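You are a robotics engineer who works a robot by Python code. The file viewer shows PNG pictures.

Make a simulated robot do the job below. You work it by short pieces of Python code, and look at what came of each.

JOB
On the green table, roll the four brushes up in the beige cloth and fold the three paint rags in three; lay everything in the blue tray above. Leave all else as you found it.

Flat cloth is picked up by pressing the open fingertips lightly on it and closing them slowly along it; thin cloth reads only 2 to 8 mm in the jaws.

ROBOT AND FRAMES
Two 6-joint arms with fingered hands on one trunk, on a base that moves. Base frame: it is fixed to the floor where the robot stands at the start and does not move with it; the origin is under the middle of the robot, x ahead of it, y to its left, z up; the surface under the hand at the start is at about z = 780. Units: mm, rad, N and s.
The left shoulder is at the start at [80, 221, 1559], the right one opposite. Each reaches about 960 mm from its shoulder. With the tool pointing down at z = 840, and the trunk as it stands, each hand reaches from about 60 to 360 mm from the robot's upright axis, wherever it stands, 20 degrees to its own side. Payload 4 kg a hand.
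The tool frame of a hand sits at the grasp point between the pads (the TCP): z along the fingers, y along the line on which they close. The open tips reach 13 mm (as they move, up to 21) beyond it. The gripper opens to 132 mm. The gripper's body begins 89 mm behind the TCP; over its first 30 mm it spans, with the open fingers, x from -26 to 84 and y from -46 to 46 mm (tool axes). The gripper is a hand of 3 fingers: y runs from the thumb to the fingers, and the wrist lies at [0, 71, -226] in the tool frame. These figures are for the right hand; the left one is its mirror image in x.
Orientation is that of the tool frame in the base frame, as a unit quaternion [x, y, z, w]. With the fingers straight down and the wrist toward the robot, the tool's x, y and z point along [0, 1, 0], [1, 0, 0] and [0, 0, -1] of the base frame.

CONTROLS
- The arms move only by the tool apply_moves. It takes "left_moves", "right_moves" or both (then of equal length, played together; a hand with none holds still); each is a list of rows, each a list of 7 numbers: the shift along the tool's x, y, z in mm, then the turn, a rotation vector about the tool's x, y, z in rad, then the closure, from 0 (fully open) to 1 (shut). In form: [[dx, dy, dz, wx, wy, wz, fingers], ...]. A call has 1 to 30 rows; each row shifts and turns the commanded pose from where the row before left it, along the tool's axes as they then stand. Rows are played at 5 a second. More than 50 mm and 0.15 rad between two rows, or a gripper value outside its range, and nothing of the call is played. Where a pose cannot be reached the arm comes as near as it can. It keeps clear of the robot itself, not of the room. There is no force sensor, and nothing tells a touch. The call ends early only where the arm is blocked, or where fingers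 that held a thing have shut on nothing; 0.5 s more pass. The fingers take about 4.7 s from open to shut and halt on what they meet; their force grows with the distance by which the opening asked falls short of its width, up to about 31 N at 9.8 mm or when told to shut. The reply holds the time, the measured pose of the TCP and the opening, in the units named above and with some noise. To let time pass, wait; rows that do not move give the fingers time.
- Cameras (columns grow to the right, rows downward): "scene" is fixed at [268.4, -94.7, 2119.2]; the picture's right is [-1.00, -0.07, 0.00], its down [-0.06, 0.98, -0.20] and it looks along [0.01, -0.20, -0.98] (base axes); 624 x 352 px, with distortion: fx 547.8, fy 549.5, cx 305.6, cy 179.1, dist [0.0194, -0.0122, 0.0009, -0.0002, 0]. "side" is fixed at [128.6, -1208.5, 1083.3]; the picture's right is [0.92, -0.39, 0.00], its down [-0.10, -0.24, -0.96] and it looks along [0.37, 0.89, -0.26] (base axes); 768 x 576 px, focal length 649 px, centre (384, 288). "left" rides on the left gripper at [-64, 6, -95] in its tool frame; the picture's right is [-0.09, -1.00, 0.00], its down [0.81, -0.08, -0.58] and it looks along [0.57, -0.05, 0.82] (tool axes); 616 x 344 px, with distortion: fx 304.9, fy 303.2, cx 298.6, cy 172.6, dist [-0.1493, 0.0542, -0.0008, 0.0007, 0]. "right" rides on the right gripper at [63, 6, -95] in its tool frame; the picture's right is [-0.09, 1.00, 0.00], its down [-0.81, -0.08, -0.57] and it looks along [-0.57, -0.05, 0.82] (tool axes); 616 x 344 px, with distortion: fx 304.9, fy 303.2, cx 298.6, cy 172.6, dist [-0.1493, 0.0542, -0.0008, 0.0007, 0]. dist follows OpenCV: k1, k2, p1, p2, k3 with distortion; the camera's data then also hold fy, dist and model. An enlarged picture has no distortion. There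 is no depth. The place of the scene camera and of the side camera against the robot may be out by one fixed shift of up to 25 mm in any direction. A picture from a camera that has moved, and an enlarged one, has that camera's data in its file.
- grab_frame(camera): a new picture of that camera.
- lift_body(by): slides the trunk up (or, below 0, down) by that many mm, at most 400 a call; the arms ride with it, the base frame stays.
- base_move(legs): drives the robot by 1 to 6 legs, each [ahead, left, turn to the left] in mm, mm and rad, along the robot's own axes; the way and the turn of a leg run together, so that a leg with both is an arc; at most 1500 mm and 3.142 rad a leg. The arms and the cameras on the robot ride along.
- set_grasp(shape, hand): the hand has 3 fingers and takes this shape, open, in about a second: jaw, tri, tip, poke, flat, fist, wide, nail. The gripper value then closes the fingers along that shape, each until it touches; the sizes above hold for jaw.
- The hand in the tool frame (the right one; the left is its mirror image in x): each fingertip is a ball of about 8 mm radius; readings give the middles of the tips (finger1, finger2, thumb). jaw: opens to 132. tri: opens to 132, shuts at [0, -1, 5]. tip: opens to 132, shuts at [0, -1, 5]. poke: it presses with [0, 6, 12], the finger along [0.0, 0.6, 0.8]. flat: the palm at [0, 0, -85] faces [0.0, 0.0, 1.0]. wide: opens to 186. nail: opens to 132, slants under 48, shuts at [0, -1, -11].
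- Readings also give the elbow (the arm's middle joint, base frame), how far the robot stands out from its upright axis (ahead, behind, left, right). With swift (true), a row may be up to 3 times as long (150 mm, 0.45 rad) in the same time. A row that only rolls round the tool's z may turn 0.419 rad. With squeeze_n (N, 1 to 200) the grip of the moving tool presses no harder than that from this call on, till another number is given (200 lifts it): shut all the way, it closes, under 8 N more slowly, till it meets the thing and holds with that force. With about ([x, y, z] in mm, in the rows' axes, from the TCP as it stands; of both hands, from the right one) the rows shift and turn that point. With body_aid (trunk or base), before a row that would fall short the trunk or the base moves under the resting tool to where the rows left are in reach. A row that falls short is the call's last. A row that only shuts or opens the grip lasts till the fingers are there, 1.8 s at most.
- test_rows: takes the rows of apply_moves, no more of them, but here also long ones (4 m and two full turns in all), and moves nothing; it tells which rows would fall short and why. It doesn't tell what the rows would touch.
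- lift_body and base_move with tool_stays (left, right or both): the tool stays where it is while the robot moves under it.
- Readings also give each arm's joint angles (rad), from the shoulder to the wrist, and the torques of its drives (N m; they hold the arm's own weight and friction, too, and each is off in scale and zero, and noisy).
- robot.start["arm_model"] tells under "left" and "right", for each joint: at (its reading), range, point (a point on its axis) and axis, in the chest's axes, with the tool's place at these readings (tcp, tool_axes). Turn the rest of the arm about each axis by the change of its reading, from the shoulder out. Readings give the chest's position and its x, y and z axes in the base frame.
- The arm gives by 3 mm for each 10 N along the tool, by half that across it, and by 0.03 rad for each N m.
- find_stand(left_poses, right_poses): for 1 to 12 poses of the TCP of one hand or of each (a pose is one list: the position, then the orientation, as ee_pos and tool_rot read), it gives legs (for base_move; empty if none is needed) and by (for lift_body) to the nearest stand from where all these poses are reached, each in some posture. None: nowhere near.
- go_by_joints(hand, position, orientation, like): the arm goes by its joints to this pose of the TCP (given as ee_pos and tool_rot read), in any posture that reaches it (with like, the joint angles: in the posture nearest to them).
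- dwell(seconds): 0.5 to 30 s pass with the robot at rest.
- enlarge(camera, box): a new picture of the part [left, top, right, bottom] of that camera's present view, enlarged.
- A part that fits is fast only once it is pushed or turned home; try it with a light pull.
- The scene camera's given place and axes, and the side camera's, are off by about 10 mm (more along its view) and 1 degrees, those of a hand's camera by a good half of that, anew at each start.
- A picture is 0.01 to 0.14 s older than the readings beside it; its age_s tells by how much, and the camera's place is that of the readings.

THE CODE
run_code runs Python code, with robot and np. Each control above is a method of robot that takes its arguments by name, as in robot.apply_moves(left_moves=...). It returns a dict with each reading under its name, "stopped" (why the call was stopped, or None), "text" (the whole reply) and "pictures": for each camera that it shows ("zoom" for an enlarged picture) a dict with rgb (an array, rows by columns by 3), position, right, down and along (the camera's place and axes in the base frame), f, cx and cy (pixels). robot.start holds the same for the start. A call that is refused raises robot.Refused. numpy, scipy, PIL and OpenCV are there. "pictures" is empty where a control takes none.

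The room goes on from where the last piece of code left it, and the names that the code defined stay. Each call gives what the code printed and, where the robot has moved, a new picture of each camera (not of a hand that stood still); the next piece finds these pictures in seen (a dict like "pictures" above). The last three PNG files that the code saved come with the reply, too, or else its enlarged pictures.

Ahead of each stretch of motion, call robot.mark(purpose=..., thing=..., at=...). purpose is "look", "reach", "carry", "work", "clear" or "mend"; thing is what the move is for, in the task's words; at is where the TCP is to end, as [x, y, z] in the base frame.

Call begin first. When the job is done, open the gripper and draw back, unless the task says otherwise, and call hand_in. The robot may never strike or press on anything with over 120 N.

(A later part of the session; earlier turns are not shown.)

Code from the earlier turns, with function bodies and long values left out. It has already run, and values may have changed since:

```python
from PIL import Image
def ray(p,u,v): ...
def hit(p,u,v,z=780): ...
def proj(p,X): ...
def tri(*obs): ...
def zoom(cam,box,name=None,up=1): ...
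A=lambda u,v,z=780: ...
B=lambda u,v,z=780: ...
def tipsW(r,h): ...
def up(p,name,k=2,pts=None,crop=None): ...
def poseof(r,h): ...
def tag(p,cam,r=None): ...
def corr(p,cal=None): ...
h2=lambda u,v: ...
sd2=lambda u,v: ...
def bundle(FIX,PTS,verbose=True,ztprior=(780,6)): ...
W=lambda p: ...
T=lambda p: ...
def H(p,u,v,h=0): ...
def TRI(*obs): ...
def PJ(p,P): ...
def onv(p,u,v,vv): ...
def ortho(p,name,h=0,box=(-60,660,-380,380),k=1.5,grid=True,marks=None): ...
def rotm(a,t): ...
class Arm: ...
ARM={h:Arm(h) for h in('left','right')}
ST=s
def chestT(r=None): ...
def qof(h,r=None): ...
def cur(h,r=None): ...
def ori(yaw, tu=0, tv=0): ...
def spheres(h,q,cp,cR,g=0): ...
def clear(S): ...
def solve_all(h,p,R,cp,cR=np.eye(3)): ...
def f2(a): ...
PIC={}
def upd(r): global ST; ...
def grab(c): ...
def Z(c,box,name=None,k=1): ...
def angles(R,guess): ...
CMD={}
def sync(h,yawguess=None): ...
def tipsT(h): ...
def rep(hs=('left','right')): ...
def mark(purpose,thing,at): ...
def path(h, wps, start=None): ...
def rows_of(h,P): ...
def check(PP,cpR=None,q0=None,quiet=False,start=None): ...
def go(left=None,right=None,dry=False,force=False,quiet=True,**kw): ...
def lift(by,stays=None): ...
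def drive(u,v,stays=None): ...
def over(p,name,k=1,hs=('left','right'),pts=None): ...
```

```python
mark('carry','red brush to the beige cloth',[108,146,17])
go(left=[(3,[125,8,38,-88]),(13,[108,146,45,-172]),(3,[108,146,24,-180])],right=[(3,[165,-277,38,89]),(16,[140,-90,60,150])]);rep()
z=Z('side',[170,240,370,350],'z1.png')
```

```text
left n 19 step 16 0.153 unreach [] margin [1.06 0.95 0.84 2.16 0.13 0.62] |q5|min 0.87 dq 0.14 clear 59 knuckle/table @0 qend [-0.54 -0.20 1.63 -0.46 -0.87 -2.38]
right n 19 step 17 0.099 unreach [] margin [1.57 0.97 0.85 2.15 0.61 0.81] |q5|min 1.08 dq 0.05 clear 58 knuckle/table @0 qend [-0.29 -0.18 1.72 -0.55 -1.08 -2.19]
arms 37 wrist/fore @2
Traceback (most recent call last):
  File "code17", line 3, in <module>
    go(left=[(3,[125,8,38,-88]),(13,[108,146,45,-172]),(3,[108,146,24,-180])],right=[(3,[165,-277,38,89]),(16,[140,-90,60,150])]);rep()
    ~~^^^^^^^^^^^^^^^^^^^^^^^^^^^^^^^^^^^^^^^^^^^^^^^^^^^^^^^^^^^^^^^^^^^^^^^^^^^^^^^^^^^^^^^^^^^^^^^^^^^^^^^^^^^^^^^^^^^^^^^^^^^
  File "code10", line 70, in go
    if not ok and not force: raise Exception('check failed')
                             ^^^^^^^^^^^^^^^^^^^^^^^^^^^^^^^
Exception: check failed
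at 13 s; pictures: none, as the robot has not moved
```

```python
go(left=[(3,[125,8,38,-91]),(14,[108,146,45,-170]),(3,[108,146,24,-180])],right=[(3,[165,-277,38,89]),(17,[140,-90,60,150])]);rep()
z=Z('side',[170,240,370,350],'z1.png')
```

```text
STOPPED: stopped in row 6 (left hand): the held thing left the tool; the commanded pose is now the measured one
time_s: 14.9
left_ee_pos: [322.0, -327.1, 818.5]
left_tool_rot: [0.967, -0.253, -0.002, -0.002]
left_width: 0.0
left_shape: jaw
left_fingertips: [[-11.3, 3.6, 4.0], [12.1, 4.4, 4.7], [0.1, -3.4, 3.0]]
left_joint angles: [-0.808, 0.305, 0.0, 1.089, -0.539, -1.845, -0.911]
left_joint torques: [-0.4, 13.89, 1.47, 7.37, -0.55, -0.11, -0.21]
left_elbow: [167.0, -80.0, 1142.0]
right_ee_pos: [255.0, -608.4, 821.2]
right_tool_rot: [0.171, 0.985, 0.003, 0.0]
right_width: 0.0
right_shape: jaw
right_fingertips: [[12.1, 3.0, 5.2], [-11.8, 3.9, 5.4], [0.0, -4.1, 2.6]]
right_joint angles: [0.129, 0.023, 0.0
Traceback (most recent call last):
  File "code18", line 2, in <module>
    go(left=[(3,[125,8,38,-91]),(14,[108,146,45,-170]),(3,[108,146,24,-180])],right=[(3,[165,-277,38,89]),(17,[140,-90,60,150])]);rep()
    ~~^^^^^^^^^^^^^^^^^^^^^^^^^^^^^^^^^^^^^^^^^^^^^^^^^^^^^^^^^^^^^^^^^^^^^^^^^^^^^^^^^^^^^^^^^^^^^^^^^^^^^^^^^^^^^^^^^^^^^^^^^^^
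  File "code10", line 77, in go
    raise Exception('stopped')
Exception: stopped
at 15 s; pictures: scene, right, left, side
```

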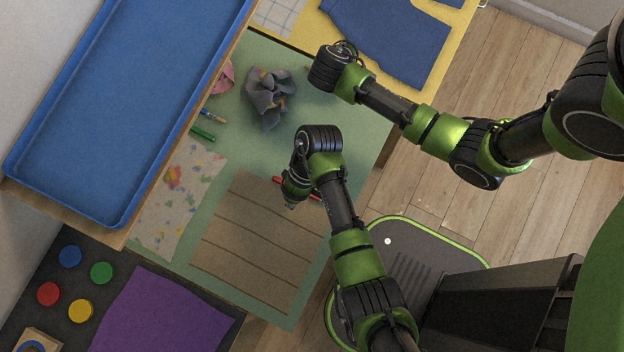

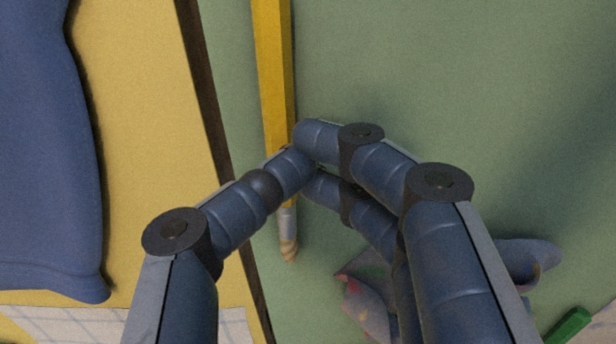

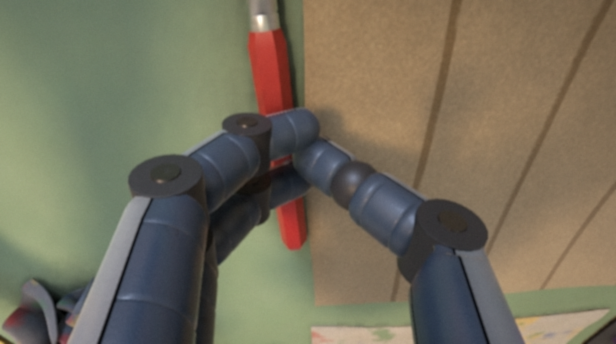

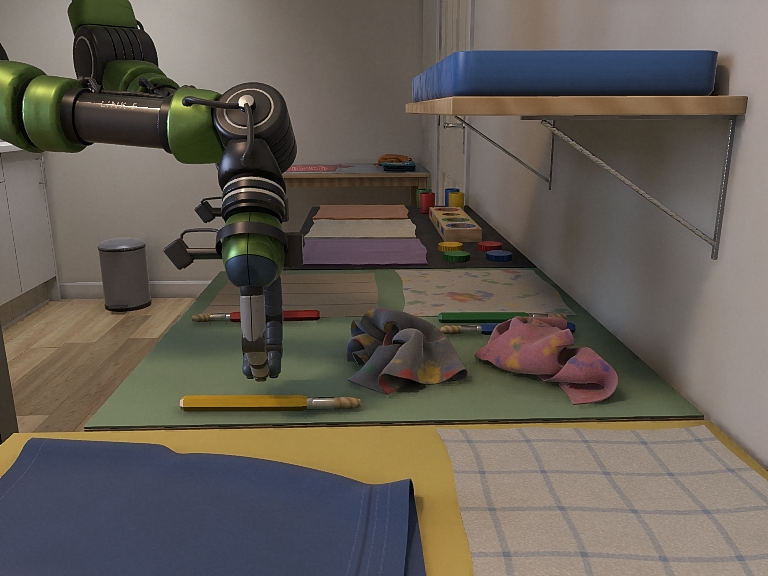

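```python
rep()
L=grab('left');Rr=grab('right')
a=ortho(L,None,h=7,box=(50,230,-50,60),k=5);b=ortho(Rr,None,h=7,box=(90,270,-335,-225),k=5)
Image.fromarray(np.hstack([a,b])).save('z1.png')
print(H(L,266,32,7),H(L,294,248,7),H(L,304,100,1),H(Rr,288,208,7),H(Rr,271,2,7))
```

```text
left at [123.4  19.2  39.5] [-97.8  -0.3   0.2] cmd [123.4  19.2  39.5 -97.8  -0.3   0.2   0. ] w 0.0 tips [111.7  17.2  35.5] [134.8  13.2  34.7] [124.   22.5  36.5]
right at [ 164.1 -267.1   42.2] [91.8 -0.1  0.3] cmd [ 164.1 -267.1   42.2   91.8   -0.1    0.3    0. ] w 0.0 tips [ 151.9 -264.5   37. ] [ 175.8 -262.8   36.8] [ 164.3 -271.2   39.6]
t 14.9 chest [-293.1   80.5  709.6]
[80.4  4.5  7. ] [209.8   8.    7. ] [113.1  18.5   1. ] [ 216.5 -280.2    7. ] [ 105.2 -277.4    7. ]
at 16 s; pictures: z1.png
```

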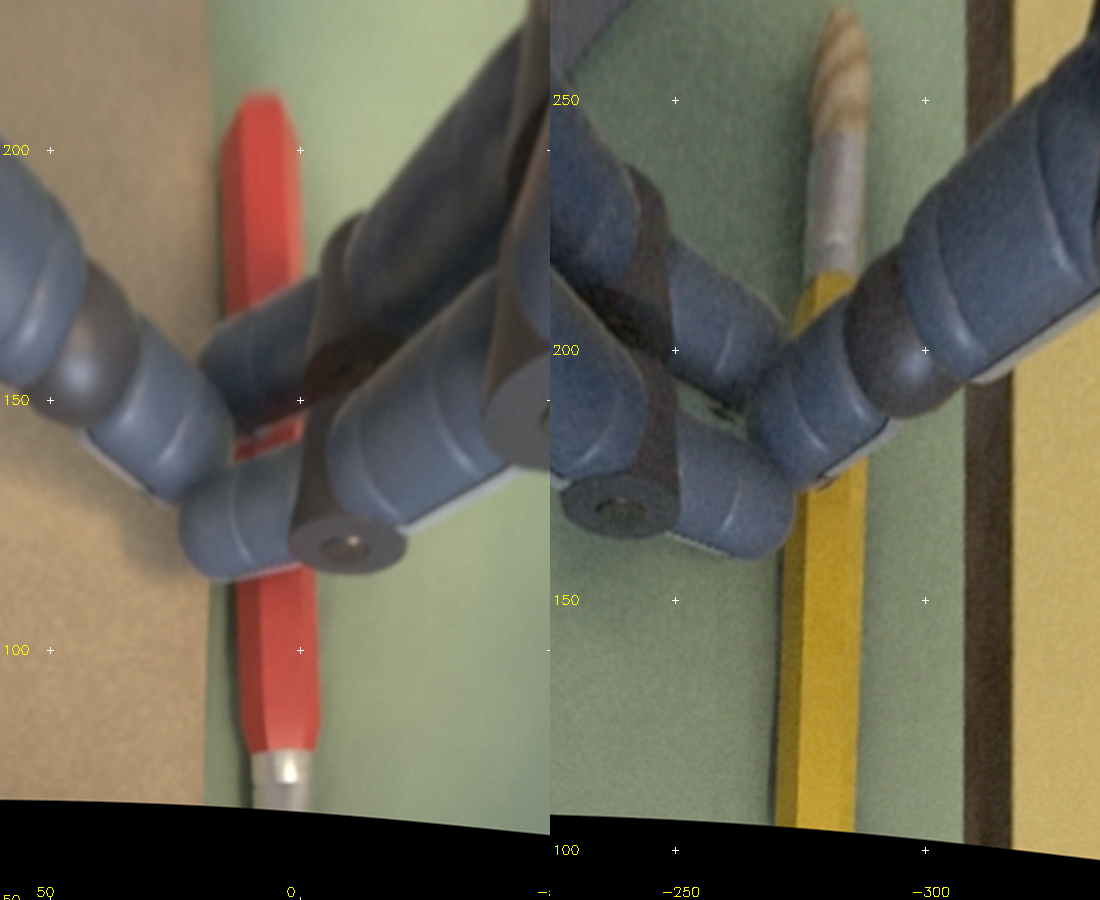

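```python
mark('mend','red and yellow brushes, grip anew lower',[125,5,11])
go(left=[(5,[125,4.5,31,-88.4,0,0,26]),(3,[125,4.5,11.5,-88.4,0,0,26])],right=[(5,[165,-279,31,88.7,0,0,27]),(3,[165,-279,11,88.7,0,0,27])]);rep()
print(ST['left_fingertips'],ST['right_fingertips'])
go(left=[(1,[None]*6+[0])],right=[(1,[None]*6+[0])],squeeze_n=10);rep()
print(ST['left_fingertips'],ST['right_fingertips'])
z=Z('side',[220,360,300,420],'z1.png')
```

```text
left at [125.3   4.4  15.5] [-88.3  -0.1  -0. ] cmd [125.    4.5  11.5 -88.4   0.    0.   26. ] w 27.2 tips [113.9 -16.6  10.4] [138.  -16.1  10.2] [124.1  27.2  11.3]
right at [ 165.4 -278.9   14.5] [88.6  0.2  0. ] cmd [ 165.  -279.    11.    88.7    0.     0.    27. ] w 28.4 tips [ 153.9 -257.9    8.9] [ 177.5 -259.4    9.2] [ 165.5 -299.6   11.8]
t 18.1 chest [-295.    81.5  709.9]
[[-12.0, 20.7, 5.1], [12.1, 20.9, 5.3], [-0.5, -22.8, 4.2]] [[12.1, 20.7, 5.6], [-11.6, 19.7, 5.4], [-0.5, -20.7, 2.7]]
left at [125.9   4.5  15.3] [-88.3   0.    0. ] cmd [125.    4.5  11.5 -88.4   0.    0.    0. ] w 13.2 tips [113.6  -7.3  10.9] [138.1  -8.6  10.1] [125.8  19.   12.3]
right at [ 165.5 -278.6   13.8] [88.6  0.2  0. ] cmd [ 165.  -279.    11.    88.7    0.     0.     0. ] w 18.8 tips [ 154.8 -263.3    9.1] [ 177.3 -264.1    9.9] [ 165.  -292.5   12. ]
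t 19.4 chest [-294.4   81.4  709.7]
[[-12.6, 11.4, 4.4], [11.8, 13.4, 5.2], [0.3, -14.5, 3.0]] [[11.1, 15.0, 4.7], [-11.4, 14.8, 4.0], [0.2, -13.9, 1.8]]
at 19 s; pictures: scene, right, left, side, z1.png
```

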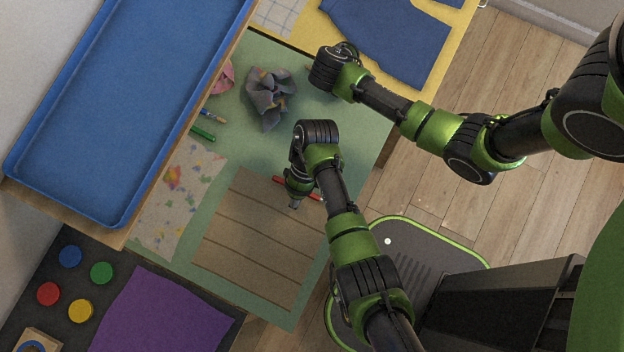

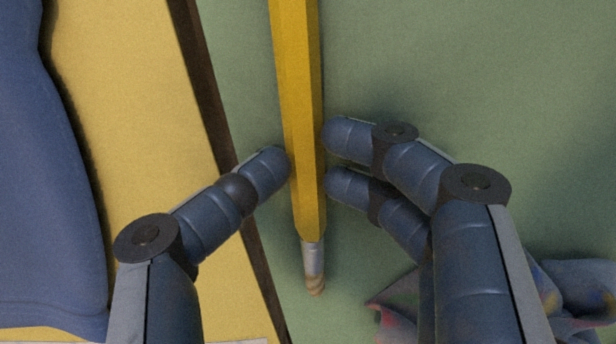

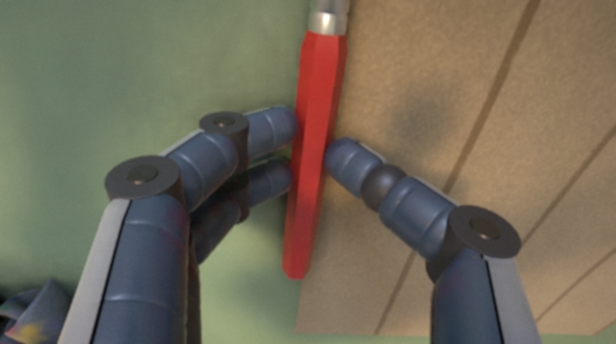

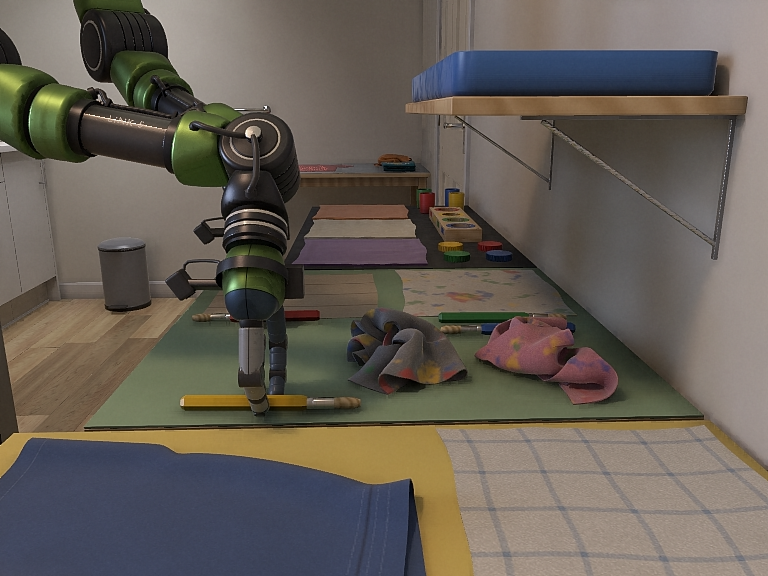

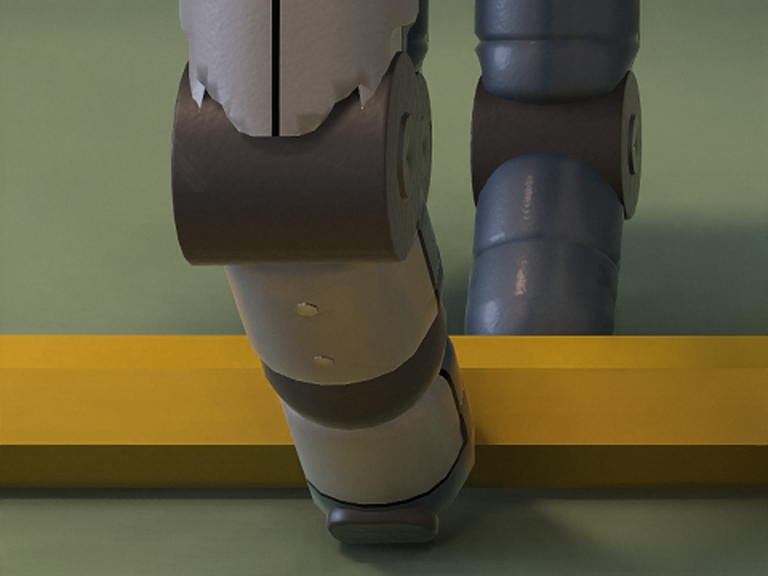

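```python
go(left=[(3,[125,4.5,11.5,-88.4,0,-6])],right=[(3,[165,-279,11,88.7,0,7])]);rep()
mark('carry','red and yellow brushes',[125,5,36])
try: go(left=[(6,[125,4.5,36])],right=[(6,[165,-279,36])])
except Exception as e: print(e)
rep()
z=Z('side',[170,300,370,430],'z1.png')
```

```text
left at [125.6   4.7  16. ] [-88.3   0.2  -5.6] cmd [125.    4.5  11.5 -88.4   0.   -6.    0. ] w 13.0 tips [113.3  -7.5  12.7] [137.8  -8.8  12.1] [125.1  18.6  11.5]
right at [ 165.7 -280.3   14.8] [88.6  0.3  6.4] cmd [ 165.  -279.    11.    88.7    0.     7.     0. ] w 17.2 tips [ 155.  -264.6   11.8] [ 177.4 -265.4   12.5] [ 165.1 -292.8   11.5]
t 20.6 chest [-295.1   81.3  709.7]
STOPPED: stopped in row 6 (right hand): the held thing left the tool; the commanded pose is now the measured one
time_s: 22.2
left_ee_pos: [318.2, -341.4, 815.0]
left_tool_rot: [0.984, -0.172, -0.01, 0.051]
left_width: 0.0
left_shape: jaw
left_fingertips: [[-11.8, 5.6, 5.4], [12.1, 4.5, 4.7], [0.7, -7.3, 3.7]]
left_joint angles: [-0.777, 0.309, 0.0, 1.093, -0.407, -1.838, -0.766]
left_joint torques: [-0.58, 13.87, 1.74, 7.67, -0.29, -0.29, -0.17]
left_elbow: [172.0, -80.0, 1143.0]
right_ee_pos: [251.4, -619.6, 814.9]
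right_tool_rot: [0.197, 0.979, 0.057, 0.011]
right_width: 0.0
right_shape: jaw
right_fingertips: [[10.9, 6.7, 4.7], [-11.9, 6.0, 4.6], [-0.5, -7.0, 4.6]]
right_joint angles: [0.222, 0.054, 0
stopped
left at [125.1   4.5  36. ] [-88.3   0.1  -6. ] cmd [125.1   4.5  36.  -88.3   0.1  -6.    0. ] w 0.0 tips [113.5  -2.   31.2] [137.4  -0.1  31.8] [125.6  11.4  31.6]
right at [ 164.9 -278.8   35.9] [88.7  0.1  6.7] cmd [ 164.9 -278.8   35.9   88.7    0.1    6.7    0. ] w 0.0 tips [ 154.2 -271.4   32. ] [ 176.9 -272.6   32. ] [ 165.3 -285.3   30.5]
t 22.2 chest [-293.    80.6  709.6]
at 22 s; pictures: scene, right, left, side, z1.png
```

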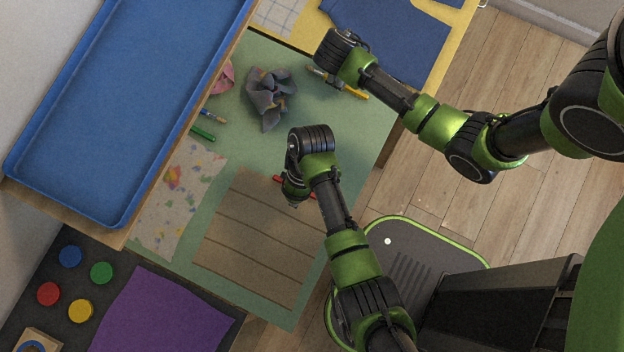

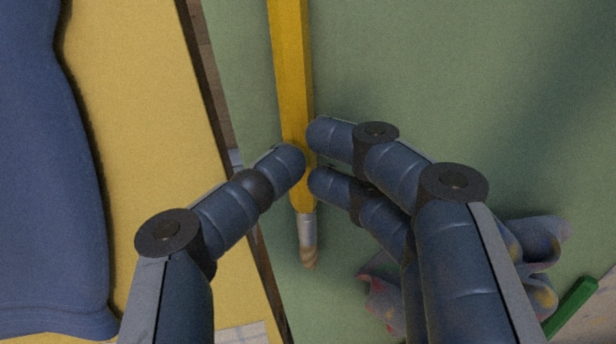

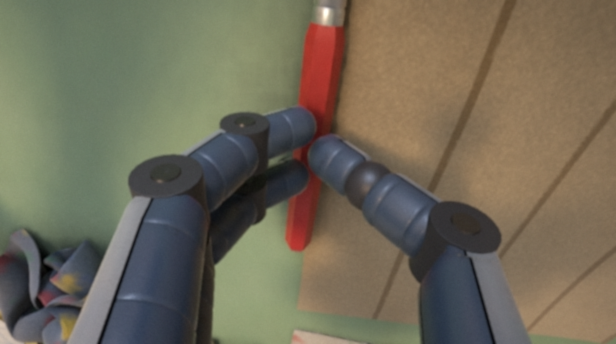

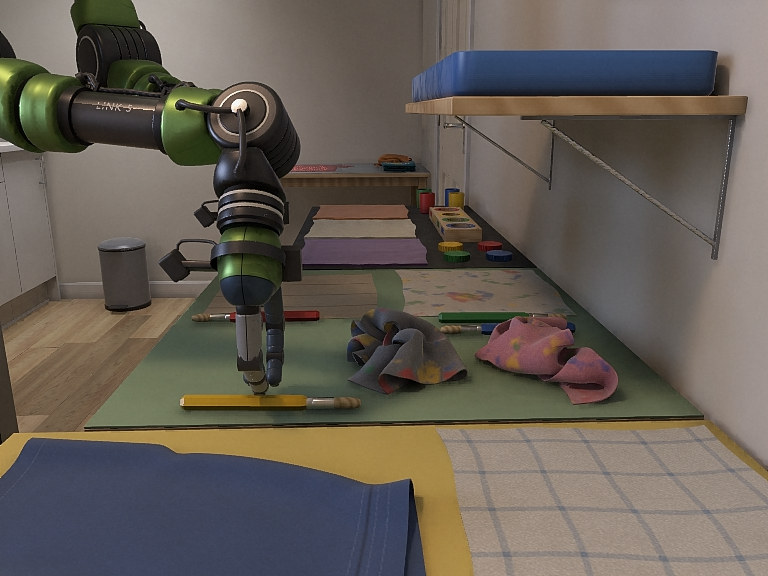

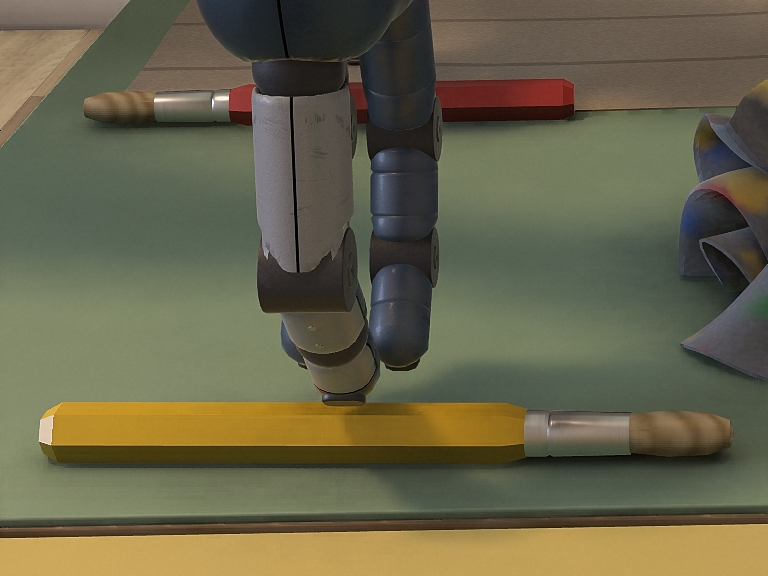

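```python
mark('mend','red and yellow brushes, nail grip',[125,5,36])
for h in ARM:
    r=upd(robot.set_grasp(shape='nail',hand=h));print(h,r[h+'_width'],r[h+'_fingertips'],r['time_s']);CMD[h][6]=r[h+'_width']
rep()
L=grab('left')
ortho(L,'z1.png',h=1,box=(20,330,-50,300),k=2.5);
print(r['text'][:300])
```

```text
left 131.2 [[-11.9, 68.0, 8.0], [12.0, 71.3, 5.9], [-0.3, -72.1, 4.5]] 23.1
right 131.2 [[12.1, 72.1, 6.4], [-12.0, 67.1, 7.5], [0.3, -72.0, 4.7]] 24.0
left at [125.    4.4  35.8] [-88.3   0.1  -6. ] cmd [125.1   4.5  36.  -88.3   0.1  -6.  131.2] w 132.0 tips [115.4 -70.2  37.5] [139.3 -68.7  38.3] [122.8  79.1  24.9]
right at [ 164.7 -279.2   36.1] [88.6  0.1  6.7] cmd [ 164.9 -278.8   35.9   88.7    0.1    6.7  131.2] w 131.2 tips [ 154.4 -206.6   38.1] [ 178.4 -212.    36.4] [ 162.7 -350.2   23.1]
t 24.0 chest [-293.1   80.4  709.6]
time_s: 24.0
left_ee_pos: [318.1, -341.4, 814.8]
left_tool_rot: [0.984, -0.172, -0.01, 0.051]
left_width: 132.0
left_shape: nail
left_fingertips: [[-11.8, 74.1, 6.0], [12.1, 73.4, 5.1], [-0.1, -75.4, 3.1]]
left_joint angles: [-0.777, 0.309, 0.0, 1.091, -0.407, -1.838, -0.766]
left_joint torques: [-0
at 24 s; pictures: scene, right, left, side, z1.png
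```

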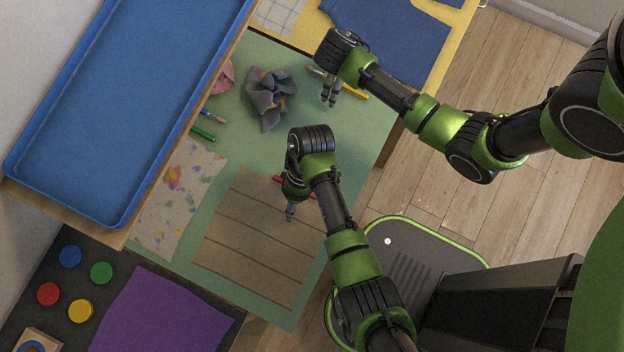

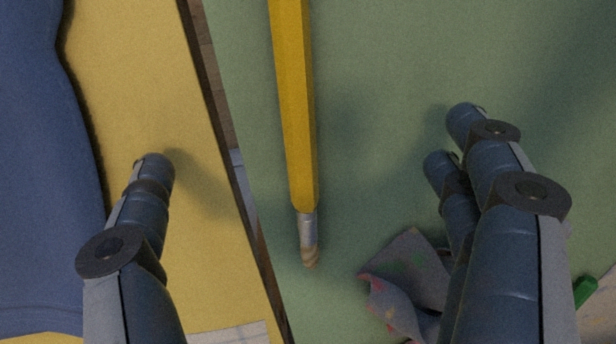

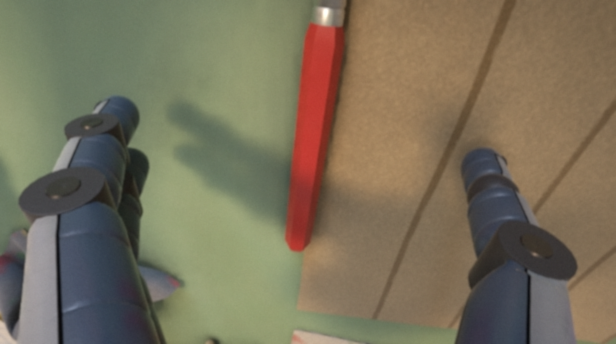

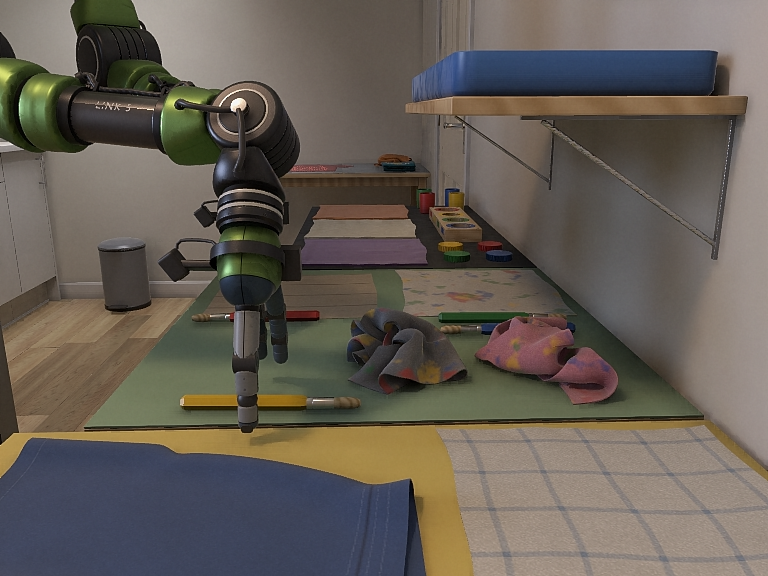

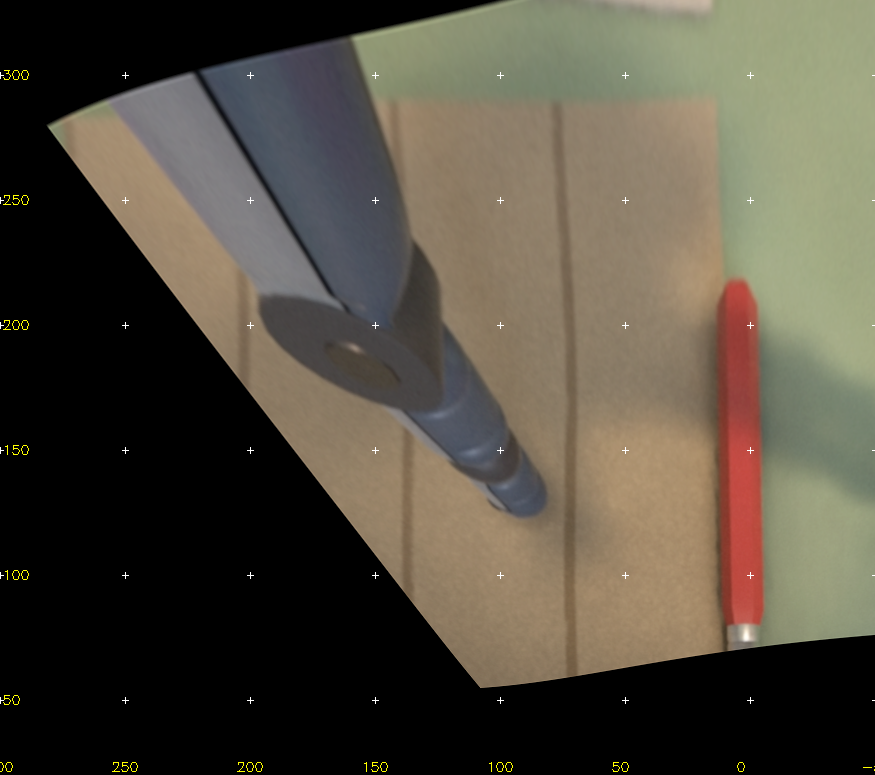

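```python
go(left=[(19,[125,3,32,-89,0,0,27])],right=[(19,[165,-279,32,88.7,0,0,27])]);rep()
print(ST['left_fingertips'],ST['right_fingertips'])
z=Z('side',[200,330,320,420],'z1.png')
```

```text
left at [125.    2.5  32. ] [-89.   -0.    0.1] cmd [125.   3.  32. -89.   0.   0.  27.] w 26.4 tips [113.8 -18.7  42.6] [137.4 -19.   43.3] [124.8  24.6  44.2]
right at [ 164.8 -278.3   32.1] [88.5 -0.2  0.1] cmd [ 165.  -279.    32.    88.7    0.     0.    27. ] w 27.6 tips [ 153.8 -257.5   43.3] [ 177.1 -256.8   43.2] [ 164.7 -300.9   44.2]
t 28.6 chest [-293.1   80.4  709.6]
[[-11.6, 21.0, -10.6], [12.0, 21.7, -11.3], [0.1, -22.1, -12.2]] [[11.5, 20.5, -11.1], [-11.7, 21.8, -11.1], [-0.5, -22.6, -12.1]]
at 29 s; pictures: scene, right, left, side, z1.png
```

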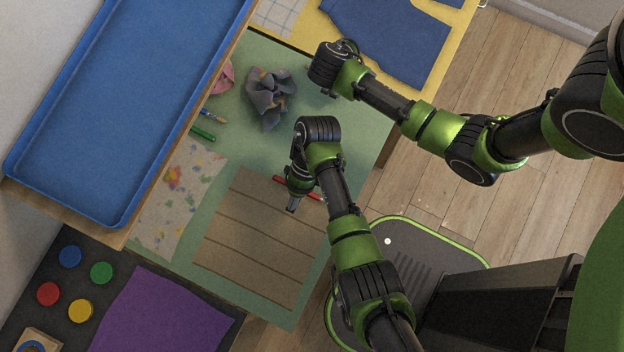

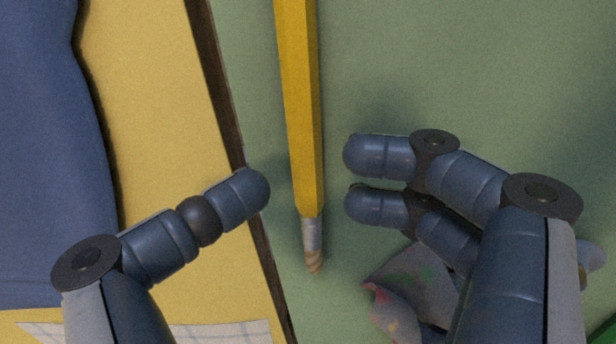

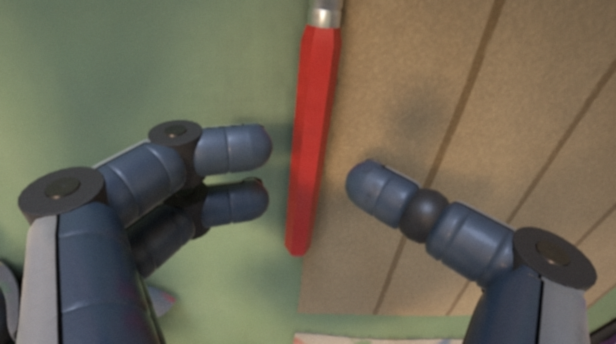

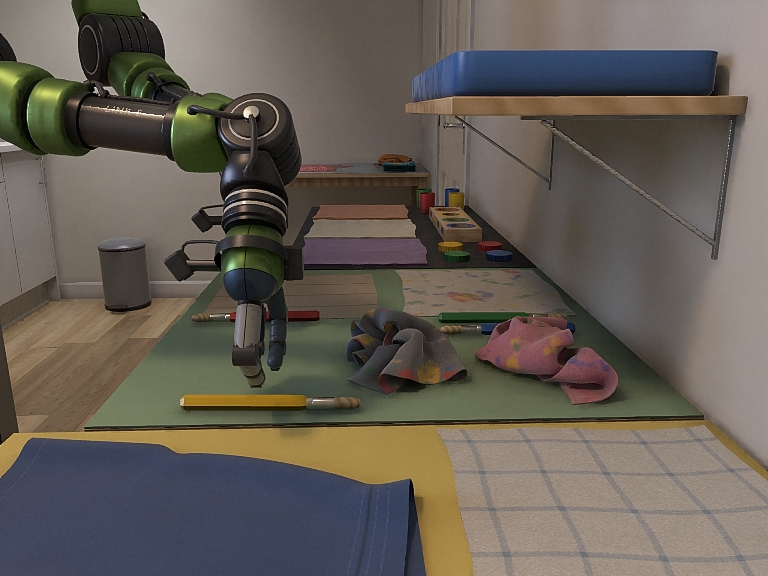

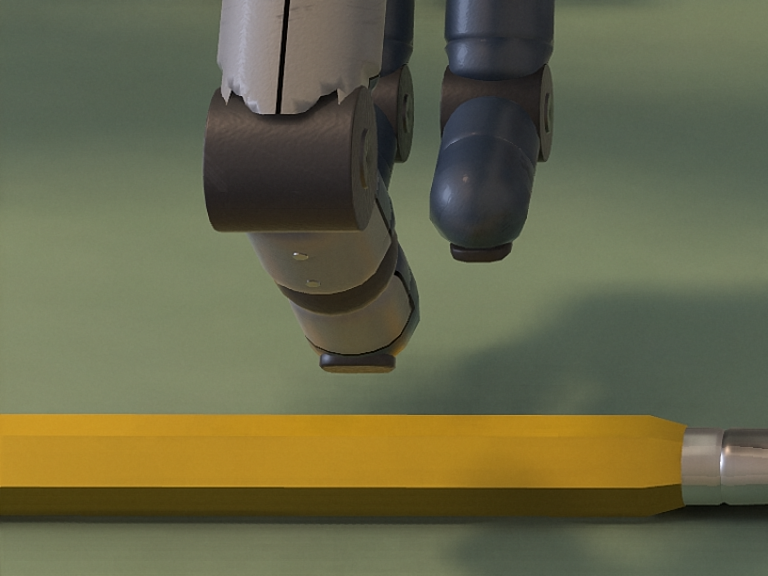

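```python
go(left=[(4,[125,0,6]),(4,[125,-19,4]),(2,[125,-20,-1])],right=[(10,[165,-279,-1])]);rep()
go(left=[(1,[None]*6+[0])],right=[(1,[None]*6+[0])],squeeze_n=5);rep()
z=Z('side',[200,340,320,430],'z1.png')
```

```text
left at [125.2 -19.7  -0.2] [-89.   -0.    0.2] cmd [125. -20.  -1. -89.   0.   0.  27.] w 26.4 tips [113.2 -41.8   9. ] [137.7 -41.8  10.4] [124.9   2.4  12.1]
right at [ 164.8 -278.6   -0.4] [88.5 -0.1  0.1] cmd [ 165.  -279.    -1.    88.7    0.     0.    27. ] w 27.6 tips [ 153.8 -257.8   10.8] [ 177.1 -257.1   10.7] [ 164.7 -301.2   11.7]
t 31.1 chest [-293.4   80.3  709.7]
left at [125.  -20.2  -0.9] [-89.   -0.    0.1] cmd [125. -20.  -1. -89.   0.   0.   0.] w 12.2 tips [113.3 -32.5   9.9] [137.5 -34.2  10.1] [125.2  -4.9  11.8]
right at [ 164.9 -278.5    0. ] [88.5 -0.1  0.1] cmd [ 165.  -279.    -1.    88.7    0.     0.     0. ] w 11.0 tips [ 153.2 -264.3   11.4] [ 177.4 -265.7   10.6] [ 164.9 -291.4   13.2]
t 32.6 chest [-293.2   80.5  709.6]
at 33 s; pictures: scene, right, left, side, z1.png
```

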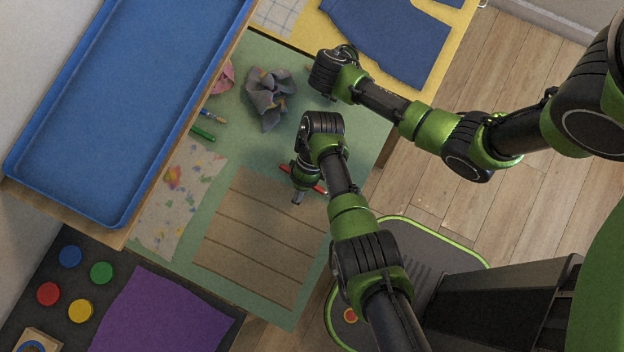

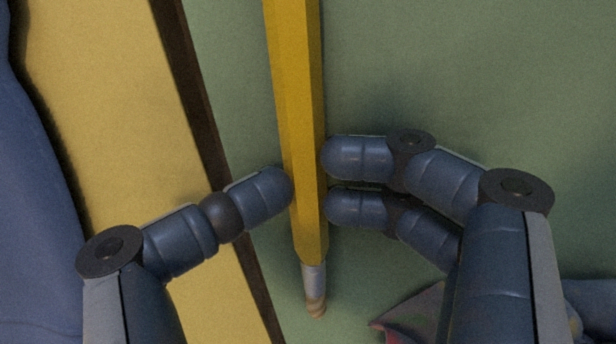

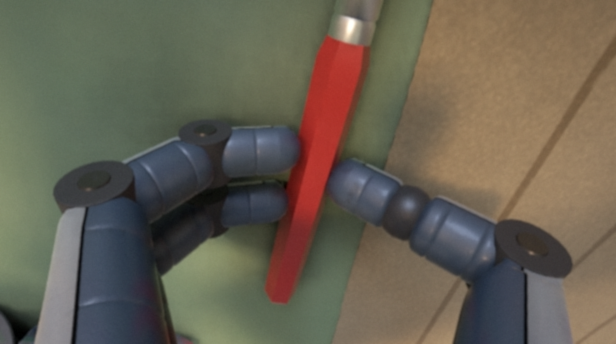

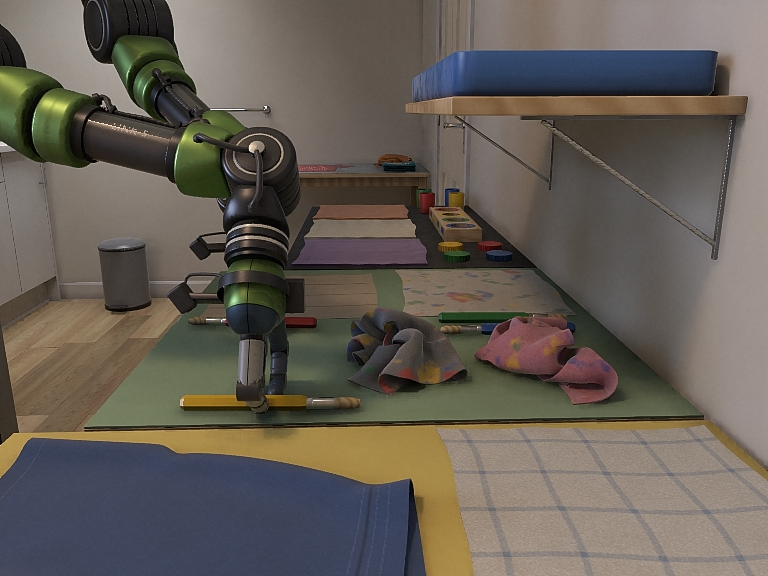

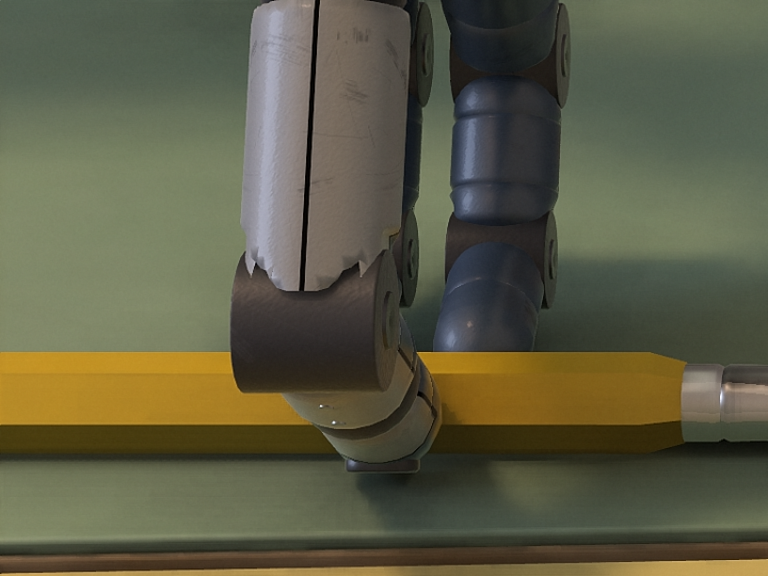

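```python
mark('carry','red and yellow brushes',[125,-20,35])
try: go(left=[(5,[None,None,35])],right=[(5,[None,None,35])])
except Exception as e: print(e)
rep()
z=Z('side',[170,300,370,430],'z1.png')
```

```text
left at [125.3 -20.2  35.1] [-89.   -0.    0.1] cmd [125. -20.  35. -89.   0.   0.   0.] w 9.8 tips [113.2 -31.3  46.4] [137.4 -32.5  46.1] [124.6  -6.3  48. ]
right at [ 164.3 -278.3   34.9] [88.5 -0.2  0.1] cmd [ 165.  -279.    35.    88.7    0.     0.     0. ] w 9.8 tips [ 153.2 -265.2   45.6] [ 176.7 -266.6   45.6] [ 164.2 -290.3   48.4]
t 34.2 chest [-293.    80.3  709.6]
at 34 s; pictures: scene, right, left, side, z1.png
```

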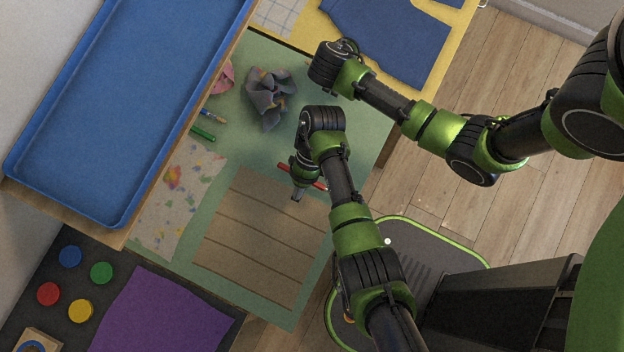

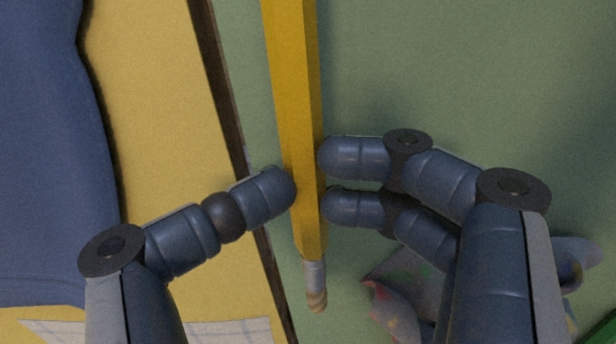

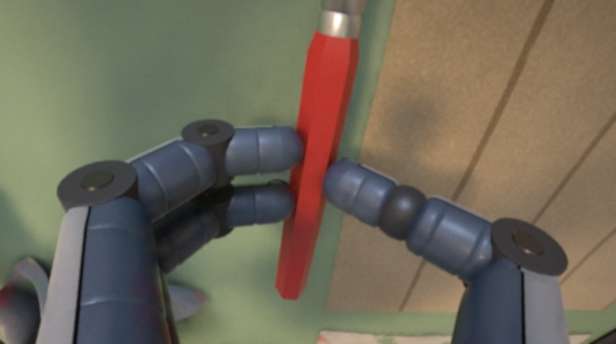

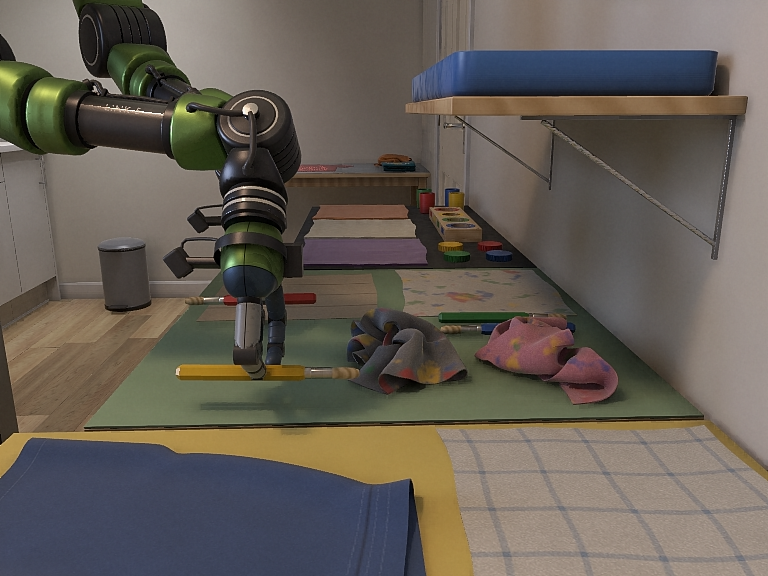

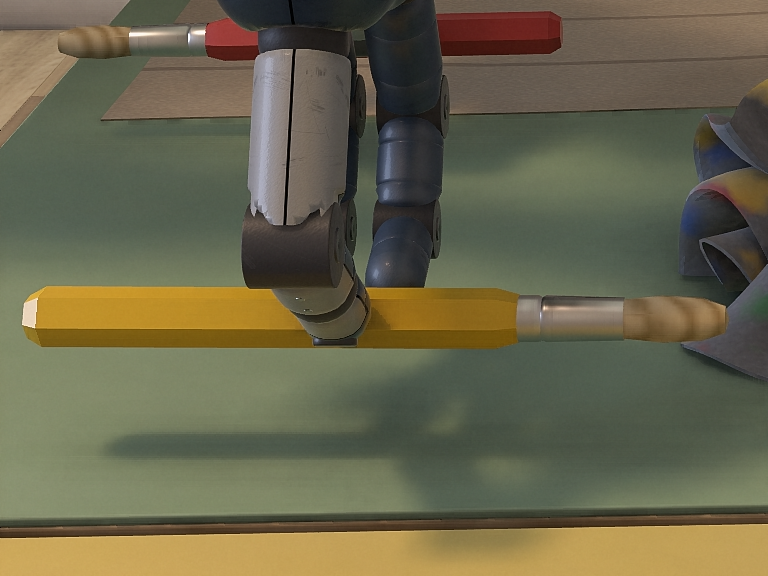

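```python
L=grab('left');Rr=grab('right')
a,b=H(L,335,35,42),H(L,288,297,42);print('red',a,b,np.degrees(np.arctan2(b[1]-a[1],b[0]-a[0])))
a,b=H(Rr,287,2,42),H(Rr,312,258,42);print('yel',a,b,np.degrees(np.arctan2(b[1]-a[1],b[0]-a[0])))
z=Z('scene',[140,150,360,330]);ortho(z,'z1.png',h=1,box=(-20,380,-50,330),k=2.5);
```

```text
red [ 77.2 -18.8  42. ] [207.6 -21.4  42. ] -1.1732718803879478
yel [ 102.5 -277.4   42. ] [ 211.6 -281.3   42. ] -2.040497528991713
at 34 s; pictures: z1.png
```

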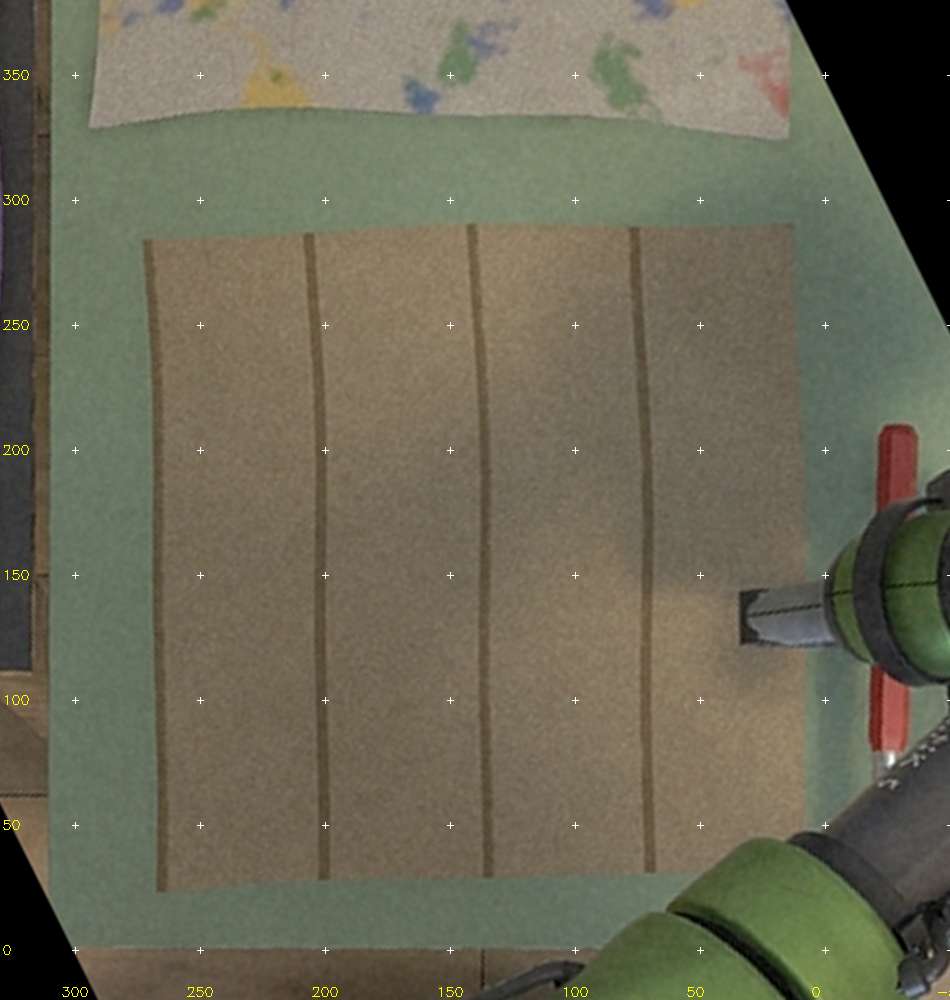

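```python
mark('carry','red brush to the beige cloth',[106,130,3.5])
go(left=[(14,[106,128,30,-172]),(4,[106,130,3.5,-176.5])],right=[(18,[140,-70,45,150])]);rep()
mark('clear','red brush',[70,290,90])
go(left=[(1,[None]*6+[23])])
z=Z('side',[190,240,370,340],'z1.png')
```

```text
left at [106.4 129.8   3.7] [-176.2    0.    -0.2] cmd [ 106.   130.     3.5 -176.5    0.     0.     0. ] w 8.0 tips [ 94.7 141.4  15. ] [ 94.7 117.2  14.7] [120.1 130.   15.4]
right at [140.3 -69.1  45.4] [150.   -0.2   0.1] cmd [140. -70.  45. 150.   0.   0.   0.] w 8.0 tips [124.2 -73.   56.5] [135.9 -52.6  56.1] [151.5 -76.4  57.5]
t 38.9 chest [-294.3   81.9  709.6]
at 40 s; pictures: scene, right, left, side, z1.png
```

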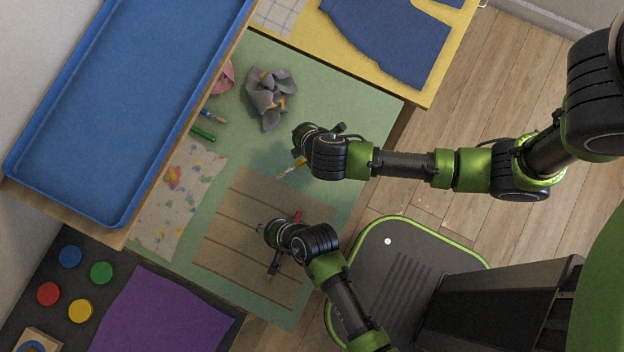

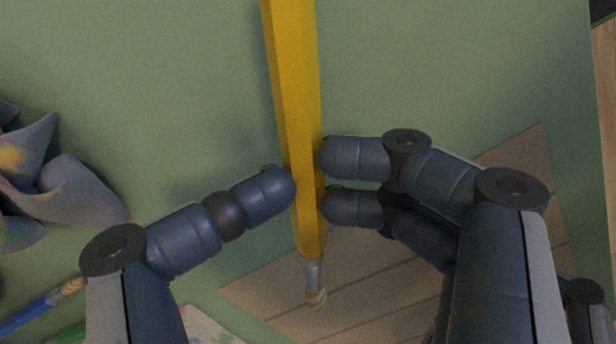

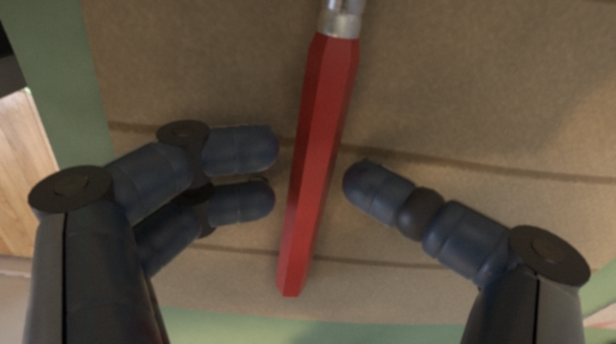

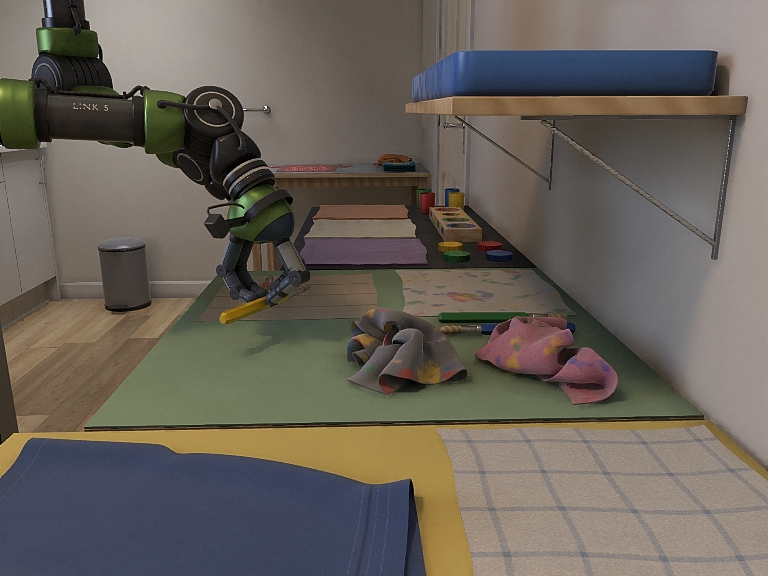

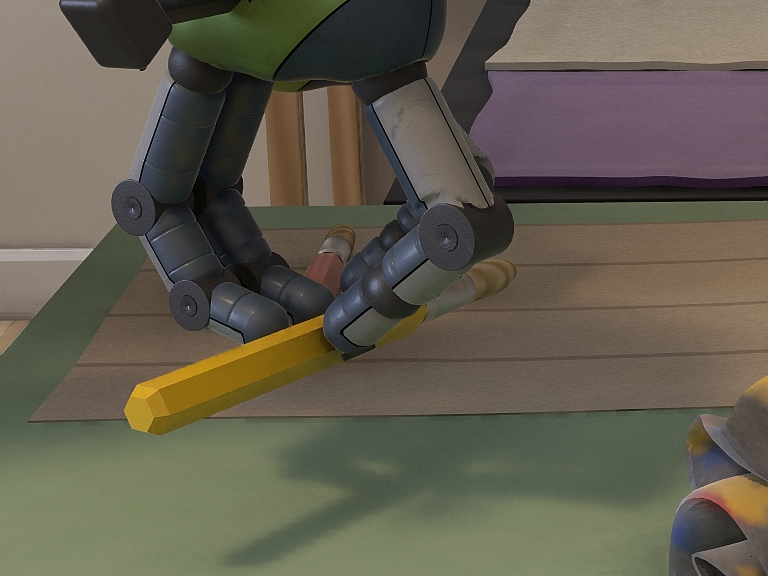

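```python
mark('carry','yellow brush to the beige cloth',[140,131,11])
go(left=[(3,[106,132,32,-177,0,0,30]),(9,[70,285,95,-165,0,0,40])],right=[(3,[140,-50,45,155]),(10,[140,127,32,181]),(3,[140,131,12,182])]);rep()
z=Z('side',[200,255,320,335],'z1.png')
```

```text
left at [ 70.6 285.1  94.3] [-165.2   -0.1    0.1] cmd [  70.  285.   95. -165.    0.    0.   40.] w 39.2 tips [ 40.7 289.6 104.5] [ 46.4 266.7 104.2] [ 98.5 292.4 106.6]
right at [140.3 132.   12.6] [182.    0.1   0.1] cmd [140. 131.  12. 182.   0.   0.   0.] w 7.2 tips [129.1 119.9  22.5] [127.7 143.7  23.3] [152.4 132.2  25.3]
t 44.6 chest [-294.4   82.8  709.6]
at 45 s; pictures: scene, right, left, side, z1.png
```

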